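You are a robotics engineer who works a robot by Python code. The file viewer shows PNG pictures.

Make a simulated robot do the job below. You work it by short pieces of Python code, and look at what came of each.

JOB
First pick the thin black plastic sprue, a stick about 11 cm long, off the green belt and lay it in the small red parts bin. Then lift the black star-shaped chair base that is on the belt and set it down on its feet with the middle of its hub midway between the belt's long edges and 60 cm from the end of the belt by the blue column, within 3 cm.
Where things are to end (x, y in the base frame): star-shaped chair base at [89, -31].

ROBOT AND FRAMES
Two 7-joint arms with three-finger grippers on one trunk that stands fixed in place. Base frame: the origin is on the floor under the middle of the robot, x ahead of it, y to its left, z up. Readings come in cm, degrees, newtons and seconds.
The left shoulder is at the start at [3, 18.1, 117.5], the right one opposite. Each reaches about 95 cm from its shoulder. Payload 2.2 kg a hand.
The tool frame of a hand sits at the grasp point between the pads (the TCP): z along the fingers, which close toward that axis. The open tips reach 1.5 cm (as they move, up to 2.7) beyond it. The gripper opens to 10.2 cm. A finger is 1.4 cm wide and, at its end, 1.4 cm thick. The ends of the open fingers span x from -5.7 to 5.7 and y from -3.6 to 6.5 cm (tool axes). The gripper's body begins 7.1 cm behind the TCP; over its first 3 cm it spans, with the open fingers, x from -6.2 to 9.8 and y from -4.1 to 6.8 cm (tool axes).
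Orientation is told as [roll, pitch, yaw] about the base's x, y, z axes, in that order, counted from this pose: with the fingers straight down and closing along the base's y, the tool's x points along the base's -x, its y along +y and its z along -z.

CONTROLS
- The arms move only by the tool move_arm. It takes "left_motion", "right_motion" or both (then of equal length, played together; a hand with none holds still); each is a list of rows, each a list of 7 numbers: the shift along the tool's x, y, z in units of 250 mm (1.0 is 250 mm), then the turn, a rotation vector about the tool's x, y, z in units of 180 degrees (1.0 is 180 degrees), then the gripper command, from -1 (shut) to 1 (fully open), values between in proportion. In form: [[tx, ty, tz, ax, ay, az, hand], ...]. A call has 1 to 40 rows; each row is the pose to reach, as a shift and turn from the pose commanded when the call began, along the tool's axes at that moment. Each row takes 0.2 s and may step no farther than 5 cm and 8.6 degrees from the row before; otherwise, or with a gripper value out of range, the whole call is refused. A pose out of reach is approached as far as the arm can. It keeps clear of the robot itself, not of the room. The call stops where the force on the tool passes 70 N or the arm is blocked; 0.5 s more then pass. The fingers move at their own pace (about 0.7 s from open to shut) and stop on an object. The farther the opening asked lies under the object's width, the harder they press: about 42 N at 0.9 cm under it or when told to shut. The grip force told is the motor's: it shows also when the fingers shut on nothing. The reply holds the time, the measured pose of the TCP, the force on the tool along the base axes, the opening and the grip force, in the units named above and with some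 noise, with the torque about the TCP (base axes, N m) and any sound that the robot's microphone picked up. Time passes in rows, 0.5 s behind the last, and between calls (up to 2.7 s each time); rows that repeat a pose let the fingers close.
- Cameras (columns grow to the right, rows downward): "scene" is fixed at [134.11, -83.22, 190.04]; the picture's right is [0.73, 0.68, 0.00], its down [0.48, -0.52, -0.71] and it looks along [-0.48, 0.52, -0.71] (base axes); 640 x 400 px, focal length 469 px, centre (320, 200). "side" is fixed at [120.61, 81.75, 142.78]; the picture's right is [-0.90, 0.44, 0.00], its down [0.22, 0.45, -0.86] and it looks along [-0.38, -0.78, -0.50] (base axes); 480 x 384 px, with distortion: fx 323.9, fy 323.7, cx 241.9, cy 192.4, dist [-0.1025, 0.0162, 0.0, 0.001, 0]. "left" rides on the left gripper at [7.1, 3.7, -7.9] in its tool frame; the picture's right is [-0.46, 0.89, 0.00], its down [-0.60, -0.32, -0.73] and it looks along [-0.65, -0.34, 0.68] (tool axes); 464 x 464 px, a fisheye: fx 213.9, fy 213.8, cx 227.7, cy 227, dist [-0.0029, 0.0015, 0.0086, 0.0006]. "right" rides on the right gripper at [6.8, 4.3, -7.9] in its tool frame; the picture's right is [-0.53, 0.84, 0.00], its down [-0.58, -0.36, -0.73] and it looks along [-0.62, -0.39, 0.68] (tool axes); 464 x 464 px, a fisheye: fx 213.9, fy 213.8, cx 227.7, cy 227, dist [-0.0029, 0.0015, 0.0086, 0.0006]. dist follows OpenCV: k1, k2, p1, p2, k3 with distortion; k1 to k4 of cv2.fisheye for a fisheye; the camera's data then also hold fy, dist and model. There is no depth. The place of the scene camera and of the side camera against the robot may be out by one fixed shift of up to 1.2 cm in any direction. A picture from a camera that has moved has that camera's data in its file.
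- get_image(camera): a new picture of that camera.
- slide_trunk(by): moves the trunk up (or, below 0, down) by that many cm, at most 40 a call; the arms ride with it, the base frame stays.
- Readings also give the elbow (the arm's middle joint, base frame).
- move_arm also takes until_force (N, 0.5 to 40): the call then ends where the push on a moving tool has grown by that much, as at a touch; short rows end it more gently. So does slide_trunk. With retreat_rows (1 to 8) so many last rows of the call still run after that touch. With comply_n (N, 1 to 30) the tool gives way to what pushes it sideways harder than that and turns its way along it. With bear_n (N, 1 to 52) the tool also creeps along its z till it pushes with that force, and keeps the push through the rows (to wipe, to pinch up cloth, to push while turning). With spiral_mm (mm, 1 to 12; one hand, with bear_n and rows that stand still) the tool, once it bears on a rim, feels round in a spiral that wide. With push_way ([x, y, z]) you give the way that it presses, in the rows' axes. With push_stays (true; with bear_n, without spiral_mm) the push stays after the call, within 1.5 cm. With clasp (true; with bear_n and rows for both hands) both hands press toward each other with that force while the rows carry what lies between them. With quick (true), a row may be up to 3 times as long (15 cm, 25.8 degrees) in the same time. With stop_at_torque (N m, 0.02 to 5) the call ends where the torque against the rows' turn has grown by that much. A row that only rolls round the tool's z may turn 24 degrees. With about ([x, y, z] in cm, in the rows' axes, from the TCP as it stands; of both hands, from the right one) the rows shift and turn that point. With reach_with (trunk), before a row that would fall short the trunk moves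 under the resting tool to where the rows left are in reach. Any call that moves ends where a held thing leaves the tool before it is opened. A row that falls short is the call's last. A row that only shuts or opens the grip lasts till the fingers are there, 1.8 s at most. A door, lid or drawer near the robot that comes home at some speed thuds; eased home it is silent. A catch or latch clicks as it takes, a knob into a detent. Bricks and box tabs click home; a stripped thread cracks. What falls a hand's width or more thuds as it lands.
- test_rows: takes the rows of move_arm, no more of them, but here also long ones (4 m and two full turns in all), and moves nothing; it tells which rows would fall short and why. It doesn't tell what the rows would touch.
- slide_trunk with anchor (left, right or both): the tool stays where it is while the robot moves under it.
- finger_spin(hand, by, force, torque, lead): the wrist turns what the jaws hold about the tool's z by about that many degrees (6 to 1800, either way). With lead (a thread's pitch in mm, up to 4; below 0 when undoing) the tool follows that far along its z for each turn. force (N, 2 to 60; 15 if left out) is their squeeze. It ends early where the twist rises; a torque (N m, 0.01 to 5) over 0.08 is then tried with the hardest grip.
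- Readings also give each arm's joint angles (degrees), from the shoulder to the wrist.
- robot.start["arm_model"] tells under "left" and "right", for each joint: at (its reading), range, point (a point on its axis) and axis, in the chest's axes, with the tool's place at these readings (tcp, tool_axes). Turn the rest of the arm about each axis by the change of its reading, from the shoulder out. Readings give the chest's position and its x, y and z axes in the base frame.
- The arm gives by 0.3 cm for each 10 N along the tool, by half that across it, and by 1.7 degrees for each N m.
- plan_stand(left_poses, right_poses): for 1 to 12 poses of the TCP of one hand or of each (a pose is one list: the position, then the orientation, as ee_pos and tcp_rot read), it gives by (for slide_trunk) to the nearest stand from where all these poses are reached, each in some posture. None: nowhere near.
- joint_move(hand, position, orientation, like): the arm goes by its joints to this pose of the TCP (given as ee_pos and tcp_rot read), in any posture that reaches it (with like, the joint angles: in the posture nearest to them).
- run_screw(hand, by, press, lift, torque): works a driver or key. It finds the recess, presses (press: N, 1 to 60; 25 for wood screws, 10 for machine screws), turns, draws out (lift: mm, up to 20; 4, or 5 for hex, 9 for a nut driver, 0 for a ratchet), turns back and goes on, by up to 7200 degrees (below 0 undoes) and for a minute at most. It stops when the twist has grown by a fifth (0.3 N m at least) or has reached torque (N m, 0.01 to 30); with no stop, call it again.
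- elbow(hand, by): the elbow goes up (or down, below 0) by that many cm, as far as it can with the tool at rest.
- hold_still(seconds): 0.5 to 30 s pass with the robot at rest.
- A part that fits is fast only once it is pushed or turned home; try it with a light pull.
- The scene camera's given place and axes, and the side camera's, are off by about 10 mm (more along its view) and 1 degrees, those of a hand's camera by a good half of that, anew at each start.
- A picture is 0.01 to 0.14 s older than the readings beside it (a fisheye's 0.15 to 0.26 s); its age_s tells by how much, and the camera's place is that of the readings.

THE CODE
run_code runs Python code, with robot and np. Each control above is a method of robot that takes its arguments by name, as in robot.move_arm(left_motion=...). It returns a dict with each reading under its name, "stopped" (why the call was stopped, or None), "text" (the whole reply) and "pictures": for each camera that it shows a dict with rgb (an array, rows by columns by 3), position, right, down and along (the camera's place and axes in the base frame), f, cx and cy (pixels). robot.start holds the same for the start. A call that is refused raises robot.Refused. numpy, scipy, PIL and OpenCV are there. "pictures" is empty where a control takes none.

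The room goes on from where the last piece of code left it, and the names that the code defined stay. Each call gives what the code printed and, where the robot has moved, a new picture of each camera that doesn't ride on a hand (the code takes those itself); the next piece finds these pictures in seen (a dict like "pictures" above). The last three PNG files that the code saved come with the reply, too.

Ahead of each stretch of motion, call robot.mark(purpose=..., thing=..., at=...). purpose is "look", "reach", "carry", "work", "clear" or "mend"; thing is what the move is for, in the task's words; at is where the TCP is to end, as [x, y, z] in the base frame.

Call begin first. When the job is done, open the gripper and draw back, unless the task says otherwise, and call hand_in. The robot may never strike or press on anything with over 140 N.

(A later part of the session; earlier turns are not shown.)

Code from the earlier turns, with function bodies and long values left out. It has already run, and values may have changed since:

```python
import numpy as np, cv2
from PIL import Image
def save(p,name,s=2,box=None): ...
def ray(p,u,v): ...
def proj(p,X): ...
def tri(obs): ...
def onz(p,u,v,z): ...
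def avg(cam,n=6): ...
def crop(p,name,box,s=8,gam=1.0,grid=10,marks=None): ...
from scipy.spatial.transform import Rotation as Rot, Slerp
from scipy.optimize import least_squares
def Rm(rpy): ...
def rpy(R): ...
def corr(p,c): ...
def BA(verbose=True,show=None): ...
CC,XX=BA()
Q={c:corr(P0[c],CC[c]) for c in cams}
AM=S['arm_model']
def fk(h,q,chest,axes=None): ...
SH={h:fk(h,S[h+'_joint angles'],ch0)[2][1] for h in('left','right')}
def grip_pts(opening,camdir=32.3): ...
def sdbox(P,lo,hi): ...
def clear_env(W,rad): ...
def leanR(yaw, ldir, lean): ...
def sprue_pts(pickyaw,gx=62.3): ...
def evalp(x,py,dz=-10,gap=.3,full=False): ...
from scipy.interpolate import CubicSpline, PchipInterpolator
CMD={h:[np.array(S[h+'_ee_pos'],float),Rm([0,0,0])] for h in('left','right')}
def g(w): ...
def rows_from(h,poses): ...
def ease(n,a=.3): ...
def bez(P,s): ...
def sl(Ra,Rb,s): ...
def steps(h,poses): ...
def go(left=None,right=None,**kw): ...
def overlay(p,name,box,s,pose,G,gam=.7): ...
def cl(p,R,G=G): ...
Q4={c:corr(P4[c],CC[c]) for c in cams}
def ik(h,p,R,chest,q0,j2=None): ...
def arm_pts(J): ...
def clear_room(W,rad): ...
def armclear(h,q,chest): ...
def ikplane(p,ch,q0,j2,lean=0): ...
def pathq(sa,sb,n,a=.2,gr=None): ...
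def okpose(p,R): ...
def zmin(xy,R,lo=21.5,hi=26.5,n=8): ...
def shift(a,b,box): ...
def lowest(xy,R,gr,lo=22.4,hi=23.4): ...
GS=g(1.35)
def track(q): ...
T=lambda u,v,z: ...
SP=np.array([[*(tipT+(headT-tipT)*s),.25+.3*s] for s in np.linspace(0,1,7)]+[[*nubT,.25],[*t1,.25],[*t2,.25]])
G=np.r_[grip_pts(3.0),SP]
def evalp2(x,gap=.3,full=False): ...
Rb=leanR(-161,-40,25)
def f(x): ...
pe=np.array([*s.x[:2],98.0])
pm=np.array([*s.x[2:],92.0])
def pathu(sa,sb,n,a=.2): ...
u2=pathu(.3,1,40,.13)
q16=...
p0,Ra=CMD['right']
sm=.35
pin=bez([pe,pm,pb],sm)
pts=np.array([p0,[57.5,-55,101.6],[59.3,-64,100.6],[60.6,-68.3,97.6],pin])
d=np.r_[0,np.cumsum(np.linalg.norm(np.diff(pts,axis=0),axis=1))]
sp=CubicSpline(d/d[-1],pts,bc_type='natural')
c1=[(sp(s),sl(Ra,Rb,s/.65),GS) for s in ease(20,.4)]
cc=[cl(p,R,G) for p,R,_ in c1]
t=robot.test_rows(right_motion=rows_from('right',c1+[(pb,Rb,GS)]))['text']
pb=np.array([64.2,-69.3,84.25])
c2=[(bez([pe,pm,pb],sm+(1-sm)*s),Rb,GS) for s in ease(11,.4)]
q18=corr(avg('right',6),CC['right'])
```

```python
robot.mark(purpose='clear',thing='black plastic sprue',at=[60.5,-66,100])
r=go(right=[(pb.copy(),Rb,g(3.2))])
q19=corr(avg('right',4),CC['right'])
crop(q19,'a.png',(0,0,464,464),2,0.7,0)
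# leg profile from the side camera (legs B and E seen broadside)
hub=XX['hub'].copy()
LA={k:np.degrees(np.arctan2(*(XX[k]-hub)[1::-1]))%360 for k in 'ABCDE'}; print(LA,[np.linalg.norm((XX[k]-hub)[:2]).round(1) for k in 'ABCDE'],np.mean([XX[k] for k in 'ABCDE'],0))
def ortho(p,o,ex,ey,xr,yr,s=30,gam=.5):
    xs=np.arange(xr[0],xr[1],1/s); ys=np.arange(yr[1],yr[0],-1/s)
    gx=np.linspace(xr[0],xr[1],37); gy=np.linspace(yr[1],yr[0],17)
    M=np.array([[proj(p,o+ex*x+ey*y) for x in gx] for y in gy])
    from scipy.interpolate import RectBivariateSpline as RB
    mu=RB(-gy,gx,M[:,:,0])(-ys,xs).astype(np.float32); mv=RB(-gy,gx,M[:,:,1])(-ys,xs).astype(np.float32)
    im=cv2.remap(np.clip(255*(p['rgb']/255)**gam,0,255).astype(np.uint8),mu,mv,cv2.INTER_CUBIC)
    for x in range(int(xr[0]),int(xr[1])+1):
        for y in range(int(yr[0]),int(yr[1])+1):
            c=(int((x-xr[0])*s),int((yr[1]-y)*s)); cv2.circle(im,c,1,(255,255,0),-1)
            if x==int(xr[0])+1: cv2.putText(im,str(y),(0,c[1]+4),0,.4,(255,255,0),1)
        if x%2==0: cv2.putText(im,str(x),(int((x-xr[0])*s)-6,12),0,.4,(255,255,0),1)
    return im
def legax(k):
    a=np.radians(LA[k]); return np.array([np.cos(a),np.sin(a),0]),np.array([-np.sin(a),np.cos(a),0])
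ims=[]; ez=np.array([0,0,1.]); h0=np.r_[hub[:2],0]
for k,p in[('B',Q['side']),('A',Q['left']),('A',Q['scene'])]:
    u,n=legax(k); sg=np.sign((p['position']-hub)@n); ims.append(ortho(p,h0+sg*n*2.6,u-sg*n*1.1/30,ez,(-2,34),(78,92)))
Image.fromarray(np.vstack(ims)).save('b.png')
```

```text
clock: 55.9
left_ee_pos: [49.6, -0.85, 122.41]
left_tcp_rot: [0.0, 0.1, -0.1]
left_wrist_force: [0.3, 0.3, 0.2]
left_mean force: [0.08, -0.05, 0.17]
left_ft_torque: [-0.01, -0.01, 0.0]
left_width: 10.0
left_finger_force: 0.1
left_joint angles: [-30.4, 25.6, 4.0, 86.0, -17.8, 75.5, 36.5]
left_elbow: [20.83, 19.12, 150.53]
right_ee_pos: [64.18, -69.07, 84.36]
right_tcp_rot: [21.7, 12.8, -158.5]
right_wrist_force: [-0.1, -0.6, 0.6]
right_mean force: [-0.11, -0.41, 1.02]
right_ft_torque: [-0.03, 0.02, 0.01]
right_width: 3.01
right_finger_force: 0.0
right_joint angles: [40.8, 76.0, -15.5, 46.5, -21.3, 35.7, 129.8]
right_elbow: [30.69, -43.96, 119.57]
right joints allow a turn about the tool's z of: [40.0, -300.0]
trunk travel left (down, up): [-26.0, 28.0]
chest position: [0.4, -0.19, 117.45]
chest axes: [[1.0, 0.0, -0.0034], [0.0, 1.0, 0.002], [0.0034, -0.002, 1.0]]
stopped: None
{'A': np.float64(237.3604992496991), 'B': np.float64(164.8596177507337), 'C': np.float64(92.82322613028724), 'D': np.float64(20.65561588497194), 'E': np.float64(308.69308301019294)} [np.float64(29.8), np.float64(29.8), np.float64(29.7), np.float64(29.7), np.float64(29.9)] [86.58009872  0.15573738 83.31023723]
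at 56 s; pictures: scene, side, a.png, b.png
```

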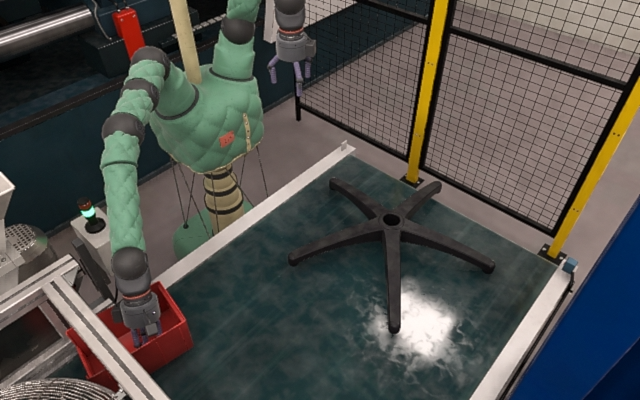

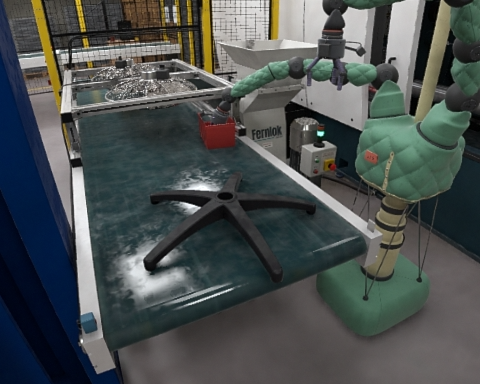

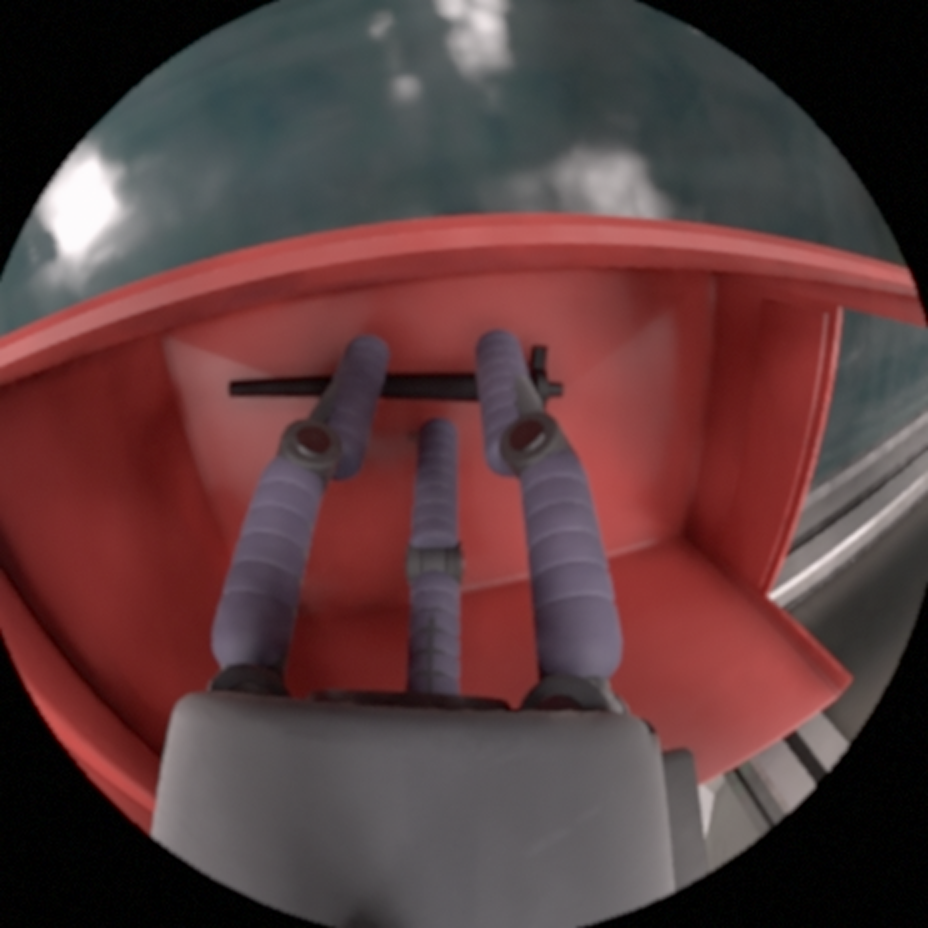

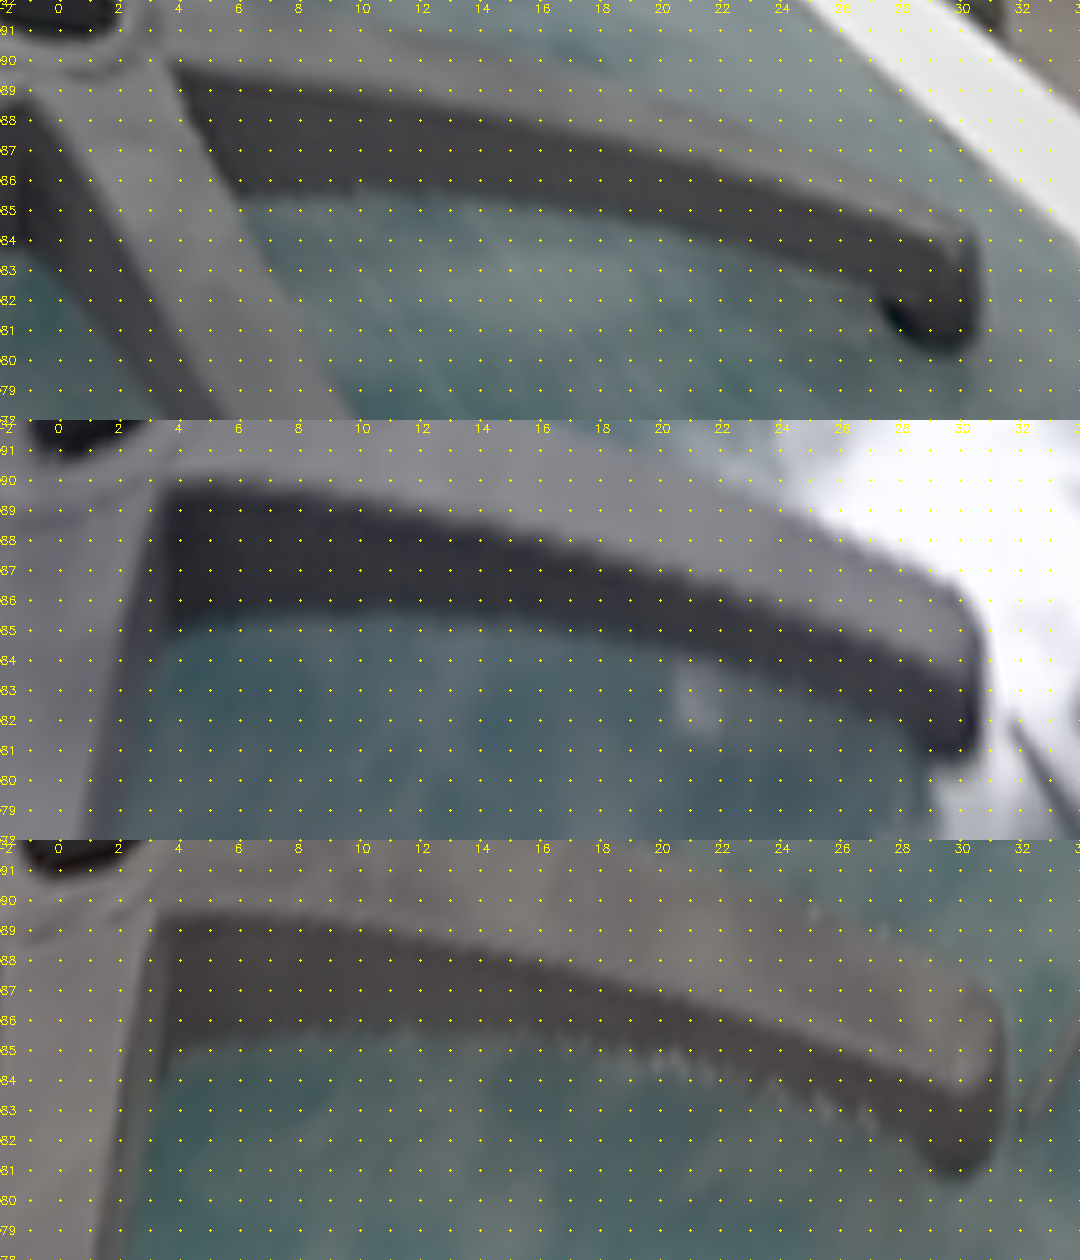

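```python
def legtop(r): return np.interp(r,[0,4,7,10,14,18,22,26,30],[90,89.9,89.7,89.3,88.5,87.4,86.1,84.8,83.4])
def legbot(r): return np.interp(r,[0,4,7,10,14,18,22,26,30],[85,85,85.4,85.5,85.4,84.9,84,82.7,81.3])
def topview(p,k,zf,s=36,gam=.5):
    u,n=legax(k); from scipy.interpolate import RectBivariateSpline as RB
    gx=np.linspace(-2,33,36); gy=np.linspace(-4,4,9)
    M=np.array([[proj(p,h0+u*x+n*y+ez*zf(abs(x))) for x in gx] for y in gy])
    xs=np.arange(-2,33,1/s); ys=np.arange(-4,4,1/s)
    im=cv2.remap(np.clip(255*(p['rgb']/255)**gam,0,255).astype(np.uint8),RB(gy,gx,M[:,:,0])(ys,xs).astype(np.float32),RB(gy,gx,M[:,:,1])(ys,xs).astype(np.float32),cv2.INTER_CUBIC)
    for x in range(-2,33,2):
        for y in range(-4,5): cv2.circle(im,(int((x+2)*s),int((y+4)*s)),1,(255,255,0) if y else (255,0,0),-1)
        cv2.putText(im,str(x),(int((x+2)*s)-6,12),0,.4,(255,255,0),1)
    return im
Image.fromarray(np.vstack([topview(Q['left'],'B',legtop),topview(Q['scene'],'E',legtop),topview(Q['right'],'A',legtop),topview(Q['left'],'A',legtop)])).save('a.png')
```

```text
at 56 s; pictures: a.png
```

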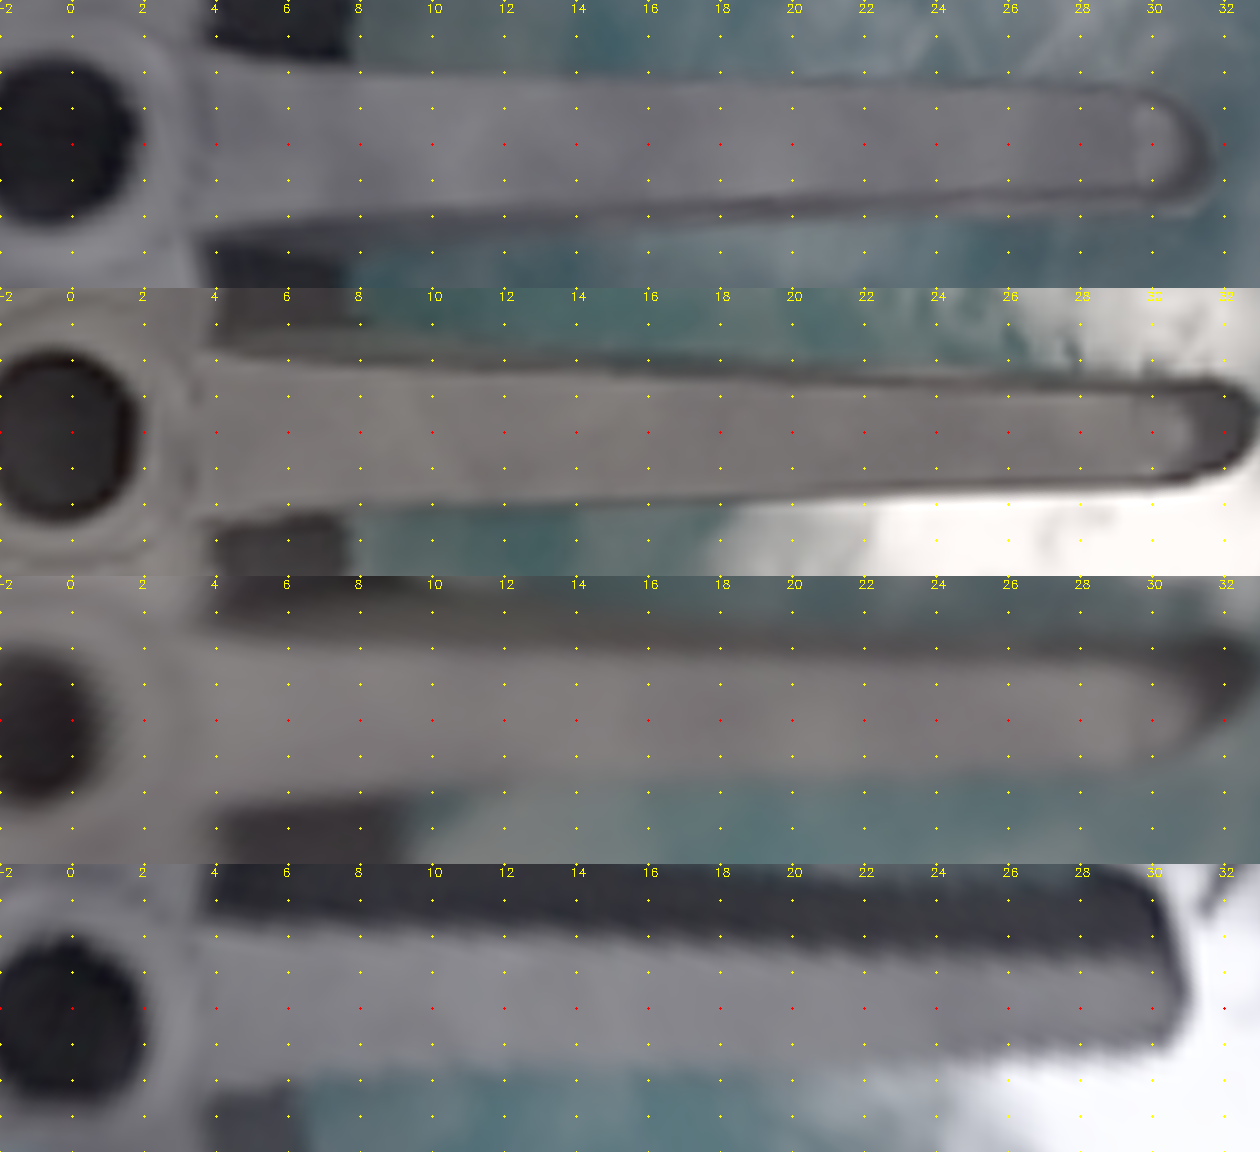

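```python
def leggrasp(k,rr,lean,yawoff,side,hubxy=None):
    u,n=legax(k); w=4.2-(rr-11.5)*.075; R_=(w+1.4)/1.5; o=R_-.7-w/2
    ld=LA[k]-180-side*1.7   # follow the face that the two fingers lie on
    R=leanR(ld+yawoff,ld,lean)
    p=h0+u*rr+n*side*o+ez*((legtop(rr)+legbot(rr))/2+.1)
    return p,R
# side=+1: the pair of fingers lies on the leg's +n side
gL=leggrasp('B',15,40,0,+1); gR=leggrasp('A',11.5,38,-180,-1)
for nm,(p,R),k in(('L',gL,'B'),('R',gR,'A')):
    u,n=legax(k); print(nm,p.round(1),rpy(R).round(1),'wrist',(p-22.85*R[:,2]).round(1))
    for Rf,tz in((5.8,1.5),(3.65,2.55)):
        for a in np.radians([90,210,330]):
            o=[]
            for z in(tz,tz-4.5):
                W=p+R@[Rf*np.cos(a),Rf*np.sin(a),z]-h0; o.append(np.round([W@u,W@n,W[2]],1))
            print('  ',Rf,*o)
    W=p+R@[7.9,4.5,-8.9]-h0; print('  cam',np.round([W@u,W@n,W[2]],1))
def moved(pose,hxy,dz,rot,tilt=0,h_=None):
    h_=h0 if h_ is None else h_
    Rz=Rot.from_euler('z',rot,degrees=True).as_matrix(); return np.r_[hxy,dz]+Rz@(pose[0]-h_),Rz@pose[1]
TG=np.array([89.2,-31.0])
for rot in(-18,-22,-26):
    o=[]
    for s in(0,.5,1):
        for h,gp in(('left',gL),('right',gR)):
            p,R=moved(gp,h0[:2]+(TG-h0[:2])*s,0,rot*s); o.append(round(np.linalg.norm(p-22.85*R[:,2]-SH[h]),1))
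    print(rot,o)
pout=np.array([60.4,-67.6,98.6])
back=[(bez([pb,pm,pe,pout],s),Rb,g(3.2)) for s in ease(8,.4)]
Ge=grip_pts(3.2); print(steps('right',back),[cl(p,R,Ge) for p,R,_ in back])
r=go(right=back)
q20=corr(avg('right',4),CC['right']); crop(q20,'a.png',(0,0,464,464),2,0.7,0)
```

```text
L [71.8  3.3 86.8] [  0.  -40.  -16.8] wrist [ 57.8   7.6 104.4]
   5.8 [13.9 -4.9 85.7] [16.8 -5.  89.1]
   5.8 [10.3  3.9 88.9] [13.2  3.8 92.4]
   5.8 [18.   3.7 82.5] [20.9  3.6 85.9]
   3.65 [13.3 -2.7 84.9] [16.1 -2.8 88.3]
   3.65 [11.   2.8 86.9] [13.9  2.7 90.4]
   3.65 [15.8  2.7 82.9] [18.7  2.6 86.3]
  cam [26.6 -4.  88.6]
R [79.6 -8.9 87.3] [   0.    38.  -120.9] wrist [ 72.3 -21.  105.3]
   5.8 [10.4  4.8 86.1] [13.2  4.9 89.7]
   5.8 [14.6 -3.7 83.1] [17.4 -3.7 86.6]
   5.8 [ 6.7 -4.  89.2] [ 9.5 -3.9 92.8]
   3.65 [ 9.8  2.7 85.3] [12.6  2.8 88.9]
   3.65 [12.5 -2.7 83.4] [15.2 -2.6 86.9]
   3.65 [ 7.5 -2.9 87.3] [10.3 -2.8 90.8]
  cam [10.6  3.5 99.2]
-18 [np.float64(57.2), np.float64(70.3), np.float64(62.8), np.float64(70.3), np.float64(70.6), np.float64(72.9)]
-22 [np.float64(57.2), np.float64(70.3), np.float64(62.9), np.float64(69.5), np.float64(70.9), np.float64(71.4)]
-26 [np.float64(57.2), np.float64(70.3), np.float64(63.0), np.float64(68.8), np.float64(71.3), np.float64(70.0)]
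(np.float64(3.39), np.float64(0.0)) [('near', 1.5), ('near', 2.0), ('bar', 2.7), ('bar', 2.4), ('bar', 2.7), ('gus', 3.0), ('gus', 3.1), ('gus', 3.2)]
clock: 58.2
left_ee_pos: [49.61, -0.86, 122.4]
left_tcp_rot: [0.0, 0.1, -0.1]
left_wrist_force: [-0.3, -0.5, 0.4]
left_ft_torque: [-0.06, 0.01, 0.0]
left_width: 10.0
left_finger_force: 0.1
left_joint angles: [-30.4, 25.7, 4.0, 85.9, -17.8, 75.5, 36.5]
left_elbow: [20.83, 19.12, 150.53]
right_ee_pos: [60.32, -67.3, 98.44]
right_tcp_rot: [21.7, 12.8, -158.5]
right_wrist_force: [0.1, -0.3, 0.7]
right_ft_torque: [-0.01, 0.03, -0.02]
right_width: 3.01
right_finger_force: 0.0
right_joint angles: [38.6, 52.5, -15.0, 70.7, -24.0, 35.3, 133.9]
right_elbow: [25.79, -43.27, 133.7]
right joints allow a turn about the tool's z of: [40.0, -300.0]
trunk travel left (down, up): [-26.0, 28.0]
chest position: [0.38, -0.19, 117.45]
chest axes: [[1.0, 0.0, -0.0032], [0.0, 1.0, 0.002], [0.0032, -0.002, 1.0]]
stopped: None
at 58 s; pictures: scene, side, a.png
```

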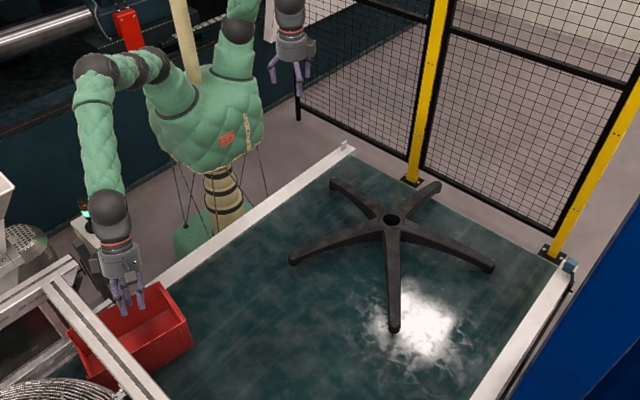

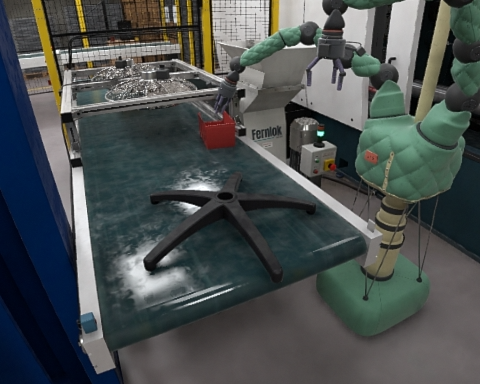

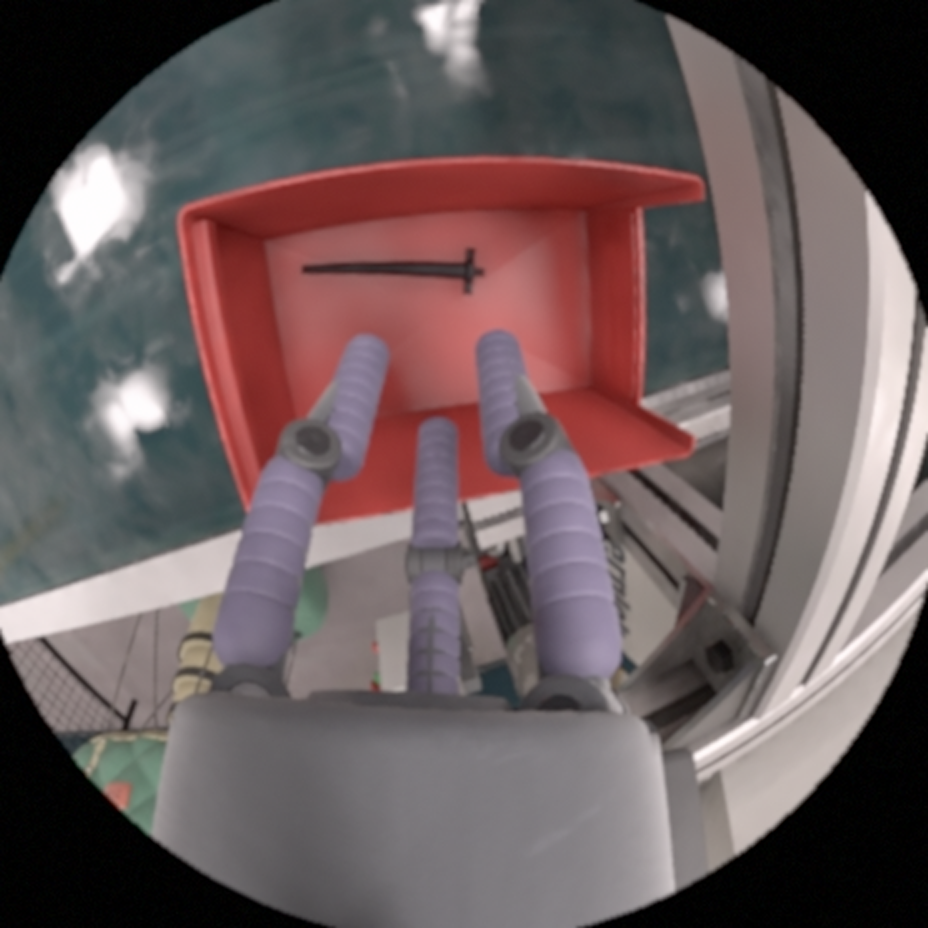

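```python
CMD['left'][0]=np.array([49.6,-0.85,122.4]); CMD['right'][0]=np.array([60.35,-67.4,98.6])
preL=gL[0]-7*gL[1][:,2]; preR=gR[0]-7*gR[1][:,2]
pL,RL=CMD['left']; pR,RR=CMD['right']
ss=ease(18,.25)
rR=[(bez([pR,[59.5,-58,103],preR-gR[1][:,2]*10+[-1,-6,0],preR],s),sl(RR,gR[1],(s-.1)/.8),g(3.2)+(1-g(3.2))*np.clip((s-.25)/.4,0,1)) for s in ss]
rL=[(bez([pL,[54,2,114],preL-gL[1][:,2]*10,preL],s),sl(RL,gL[1],s/.85),1) for s in ss]
print(steps('right',rR),steps('left',rL))
print([cl(p,R,grip_pts((gr+1)*5.1)) for p,R,gr in rR[:9]])
print([round(float((grip_pts(10.2)[:,:3]@R.T+p)[:,2].min()),1) for p,R,gr in rR])
ROT=-24
def seq(gp): return [(*gp,1)]+[(*moved(gp,h0[:2]+(TG-h0[:2])*s,dz,ROT*s),1) for s,dz in[(0,5),(.25,6),(.5,6),(.75,6),(1,5),(1,2),(1,-.5)]]
t=robot.test_rows(left_motion=rows_from('left',rL+seq(gL)),right_motion=rows_from('right',rR+seq(gR)))['text']; print(t)
ch=np.array(r['chest position'])
for h,gp in(('left',gL),('right',gR)):
    q=np.array(r[h+'_joint angles'])
    for p,R,_ in seq(gp)[::7]:
        q,e=ik(h,p,R,ch,q,55); print(h,q.round(0),round(e,2),fk(h,q,ch)[2][3:6].round(0).tolist())
```

```text
(np.float64(4.82), np.float64(4.8)) (np.float64(2.65), np.float64(3.46))
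[('gus', 3.6), ('gus', 4.5), ('near', 5.0), ('back', 4.3), ('back', 4.5), ('back', 6.5), ('back', 9.5), ('back', 13.0), ('back', 16.9)]
[95.7, 96.1, 96.7, 97.1, 97.5, 97.6, 97.6, 97.4, 97.0, 96.4, 95.7, 94.7, 93.6, 92.4, 91.1, 90.0, 89.2, 89.0]
every row is in reach
left [  -6.   55.   20.   75. -132.   11.  111.] 0.0 [[37.0, 19.0, 130.0], [46.0, 16.0, 123.0], [58.0, 8.0, 104.0]]
left [ -19.   93.   -9.   50. -164.  -14.  136.] 3.43 [[39.0, 6.0, 119.0], [49.0, 1.0, 116.0], [65.0, -10.0, 102.0]]
right [  6.  74.  21.  18.  19.  51. 102.] 0.05 [[39.0, -21.0, 116.0], [51.0, -22.0, 115.0], [72.0, -21.0, 105.0]]
right [ 24.  71.  17.  18.  20.  49. 105.] 0.05 [[36.0, -33.0, 115.0], [47.0, -38.0, 114.0], [68.0, -45.0, 105.0]]
at 58 s; pictures: scene, side
```

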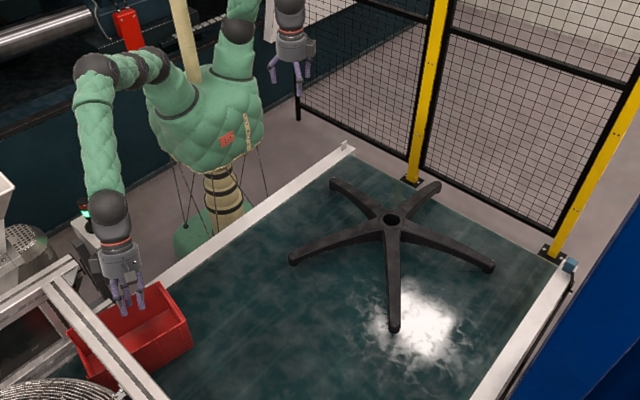

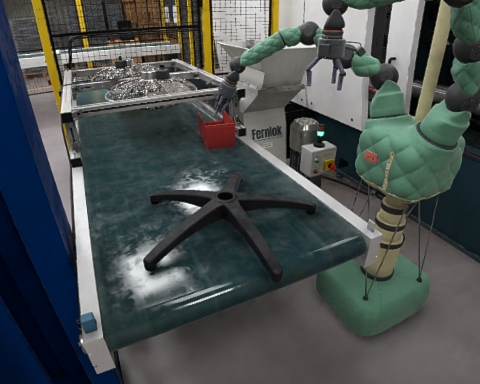

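```python
def ik3(h,p,R,chest,q0,j3):
    rg=np.array(AM[h]['range'])
    def res(q):
        a,b,_=fk(h,q,chest); return np.r_[a-p,Rot.from_matrix(R.T@b).as_rotvec()*30,(q[2]-j3)*.02,(q-q0)*.0005]
    s=least_squares(res,np.clip(q0,rg[:,0]+.1,rg[:,1]-.1),bounds=(rg[:,0],rg[:,1])); return s.x,np.linalg.norm(s.fun[:6])
for dz in(0,-10):
  for j3 in(-10,10,30):
    q=np.array(r['left_joint angles']); o=[]
    for p,R,_ in rL[4::4]+seq(gL):
        q,e=ik3('left',p,R,ch+[0,0,dz],q,j3); o.append((int(q[4]),int(q[5]))+((round(e,1),) if e>.1 else ()))
    print(dz,j3,o)
```

```text
0 -10 [(-25, 54), (-45, 28), (-115, 14), (-142, 15), (-139, 13), (-123, 11), (-98, 8), (-58, 8), (-24, 13), (-9, 24), (-8, 23), (-7, 23)]
0 10 [(-25, 55), (-43, 29), (-111, 13), (-140, 14), (-136, 12), (-118, 10), (-90, 8), (-52, 9), (-22, 14), (-8, 26), (-7, 26), (-6, 26)]
0 30 [(-24, 57), (-40, 31), (-98, 12), (-131, 12), (-124, 10), (-103, 9), (-70, 9), (-38, 11), (-17, 18), (-6, 36), (-5, 35), (-5, 34)]
-10 -10 [(-22, 68), (-32, 41), (-66, 16), (-99, 11), (-101, 10), (-76, 12), (-53, 13), (-35, 15), (-20, 21), (-9, 30), (-9, 28), (-9, 26)]
-10 10 [(-22, 69), (-32, 42), (-62, 16), (-94, 11), (-95, 10), (-71, 12), (-50, 13), (-32, 16), (-18, 22), (-9, 32), (-9, 30), (-8, 28)]
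-10 30 [(-21, 72), (-30, 44), (-54, 18), (-79, 11), (-79, 10), (-59, 13), (-41, 16), (-27, 19), (-16, 26), (-7, 42), (-7, 39), (-6, 39)]
at 58 s; pictures: none, as the robot has not moved
```

```python
robot.mark(purpose='reach',thing='black star-shaped chair base',at=gR[0].round(1).tolist())
r=go(left=rL,right=rR)
def legmarks(k,h_=None):
    u,n=legax(k); return [h0+u*x+n*sg*(4.2-(x-11.5)*.065)/2+ez*z for x in range(6,30,3) for sg in(-1,1) for z in(legtop(x),)]
qL=corr(avg('left',5),CC['left']); qR=corr(avg('right',5),CC['right'])
crop(qL,'a.png',(0,0,464,464),2.6,0.6,20,marks=legmarks('B')+legmarks('A')+[hub])
crop(qR,'b.png',(0,0,464,464),2.6,0.6,20,marks=legmarks('A')+legmarks('B')+[hub])
print(preL,preR)
```

```text
clock: 63.2
left_ee_pos: [67.47, 4.7, 92.19]
left_tcp_rot: [-0.1, -39.9, -16.8]
left_wrist_force: [0.2, 0.2, 0.0]
left_ft_torque: [-0.06, -0.01, -0.02]
left_width: 10.0
left_finger_force: 0.2
left_joint angles: [-6.8, 24.2, 59.4, 60.0, -96.9, 9.0, 76.9]
left_elbow: [29.3, 20.65, 133.14]
right_ee_pos: [77.38, -12.59, 93.08]
right_tcp_rot: [0.0, 38.0, -120.9]
right_wrist_force: [-1.0, -0.3, 0.4]
right_ft_torque: [-0.02, -0.02, -0.01]
right_width: 9.99
right_finger_force: 0.1
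right_joint angles: [7.1, 69.2, -5.7, 58.5, 22.9, 42.9, 95.4]
right_elbow: [38.6, -26.18, 126.65]
left joints allow a turn about the tool's z of: [290.0, -160.0]
right joints allow a turn about the tool's z of: [70.0, -260.0]
trunk travel left (down, up): [-26.0, 28.0]
chest position: [0.54, 0.06, 117.46]
chest axes: [[1.0, 0.0, -0.0042], [0.0, 1.0, 0.0004], [0.0042, -0.0004, 1.0]]
stopped: None
[67.52175954  4.62001518 92.2123111 ] [ 77.33578552 -12.61954157  92.84732528]
at 63 s; pictures: scene, side, a.png, b.png
```

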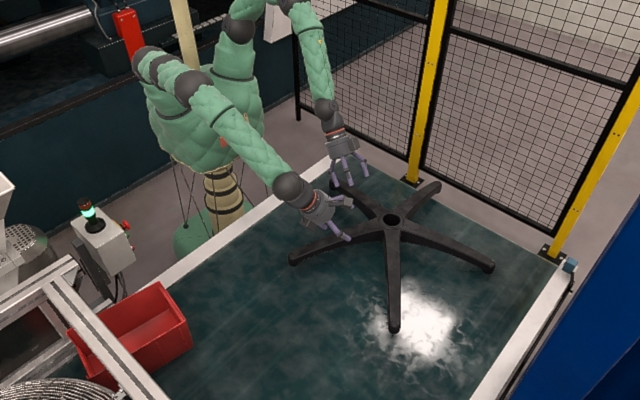

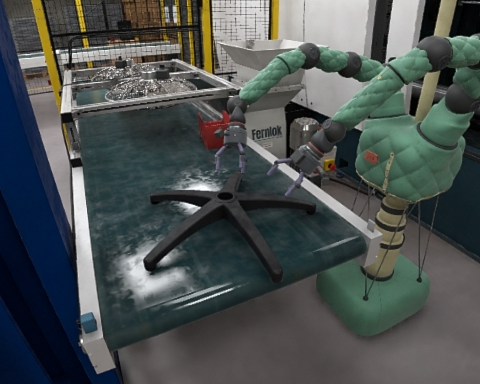

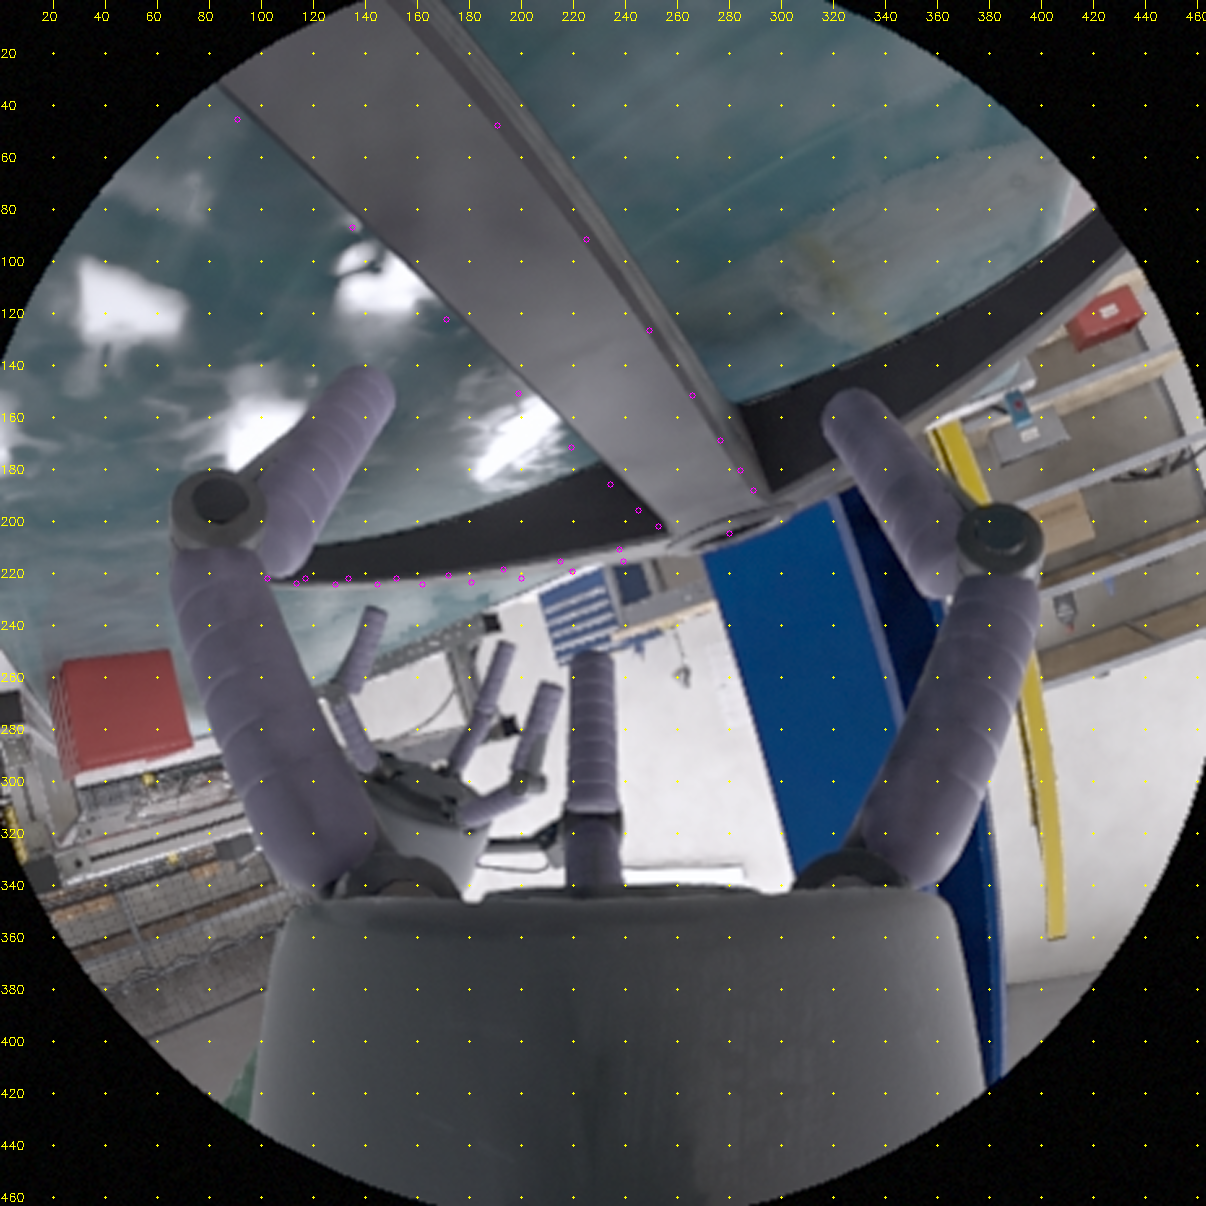

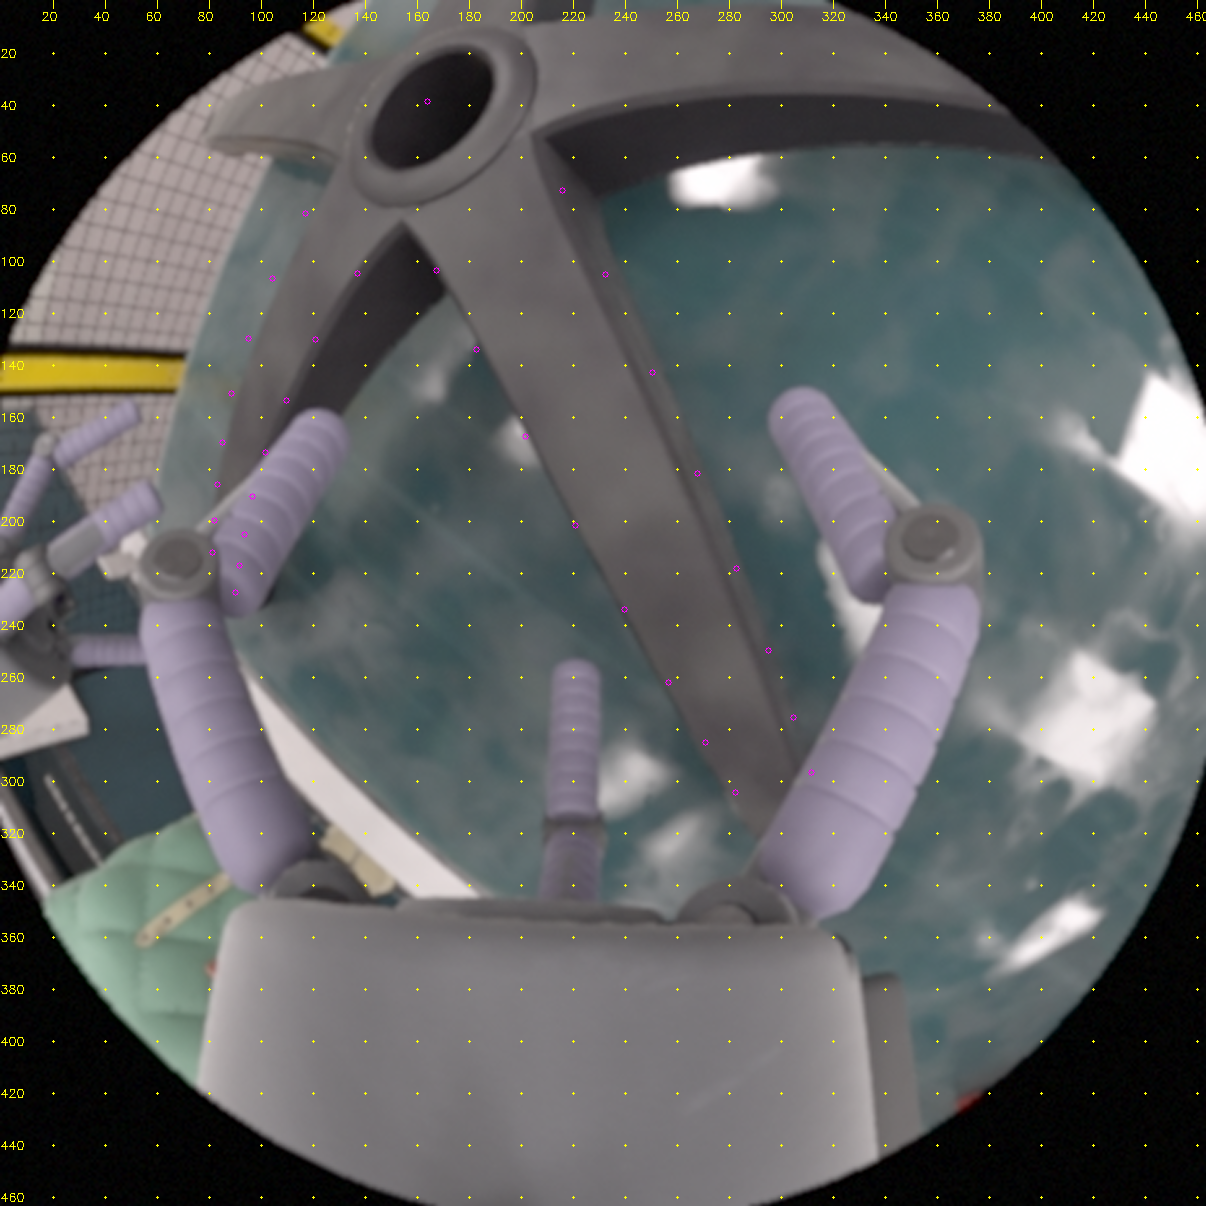

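```python
gL=(gL[0]-legax('B')[1]*.2,gL[1]); gR=(gR[0]+[0,0,-.3],gR[1])
ss=ease(6,.45)
aL=[(preL+(gL[0]-preL)*s,gL[1],1) for s in ss]+[(gL[0],gL[1],-1)]
aR=[(preR+(gR[0]-preR)*s,gR[1],1) for s in ss]+[(gR[0],gR[1],-1)]
r=go(left=aL,right=aR)
qL=corr(avg('left',5),CC['left']); qR=corr(avg('right',5),CC['right']); Pg={c:avg(c,4) for c in('scene','side')}
crop(qL,'a.png',(0,0,464,464),2,0.6,0)
crop(qR,'b.png',(0,0,464,464),2,0.6,0)
crop(Pg['side'],'c.png',(130,120,350,295),5,0.6,10)
```

```text
clock: 66.3
left_ee_pos: [71.63, 3.49, 86.76]
left_tcp_rot: [-0.1, -39.7, -16.8]
left_wrist_force: [1.2, -4.7, 0.3]
left_ft_torque: [0.2, -0.1, 0.19]
left_width: 5.76
left_finger_force: 40.9
left_joint angles: [-5.5, 40.3, 51.9, 51.0, -94.9, 8.4, 73.8]
left_elbow: [33.44, 18.71, 127.87]
right_ee_pos: [79.41, -8.8, 87.18]
right_tcp_rot: [0.2, 38.1, -120.2]
right_wrist_force: [0.3, 2.6, -0.3]
right_ft_torque: [0.04, 0.06, 0.36]
right_width: 6.35
right_finger_force: 38.8
right_joint angles: [5.6, 81.1, -6.3, 46.0, 22.1, 43.7, 97.2]
right_elbow: [40.15, -23.13, 119.94]
left joints allow a turn about the tool's z of: [290.0, -170.0]
right joints allow a turn about the tool's z of: [70.0, -270.0]
trunk travel left (down, up): [-26.0, 28.0]
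chest position: [0.51, 0.07, 117.46]
chest axes: [[1.0, 0.0001, -0.004], [-0.0001, 1.0, 0.0003], [0.004, -0.0003, 1.0]]
stopped: None
at 66 s; pictures: scene, side, a.png, b.png, c.png
```

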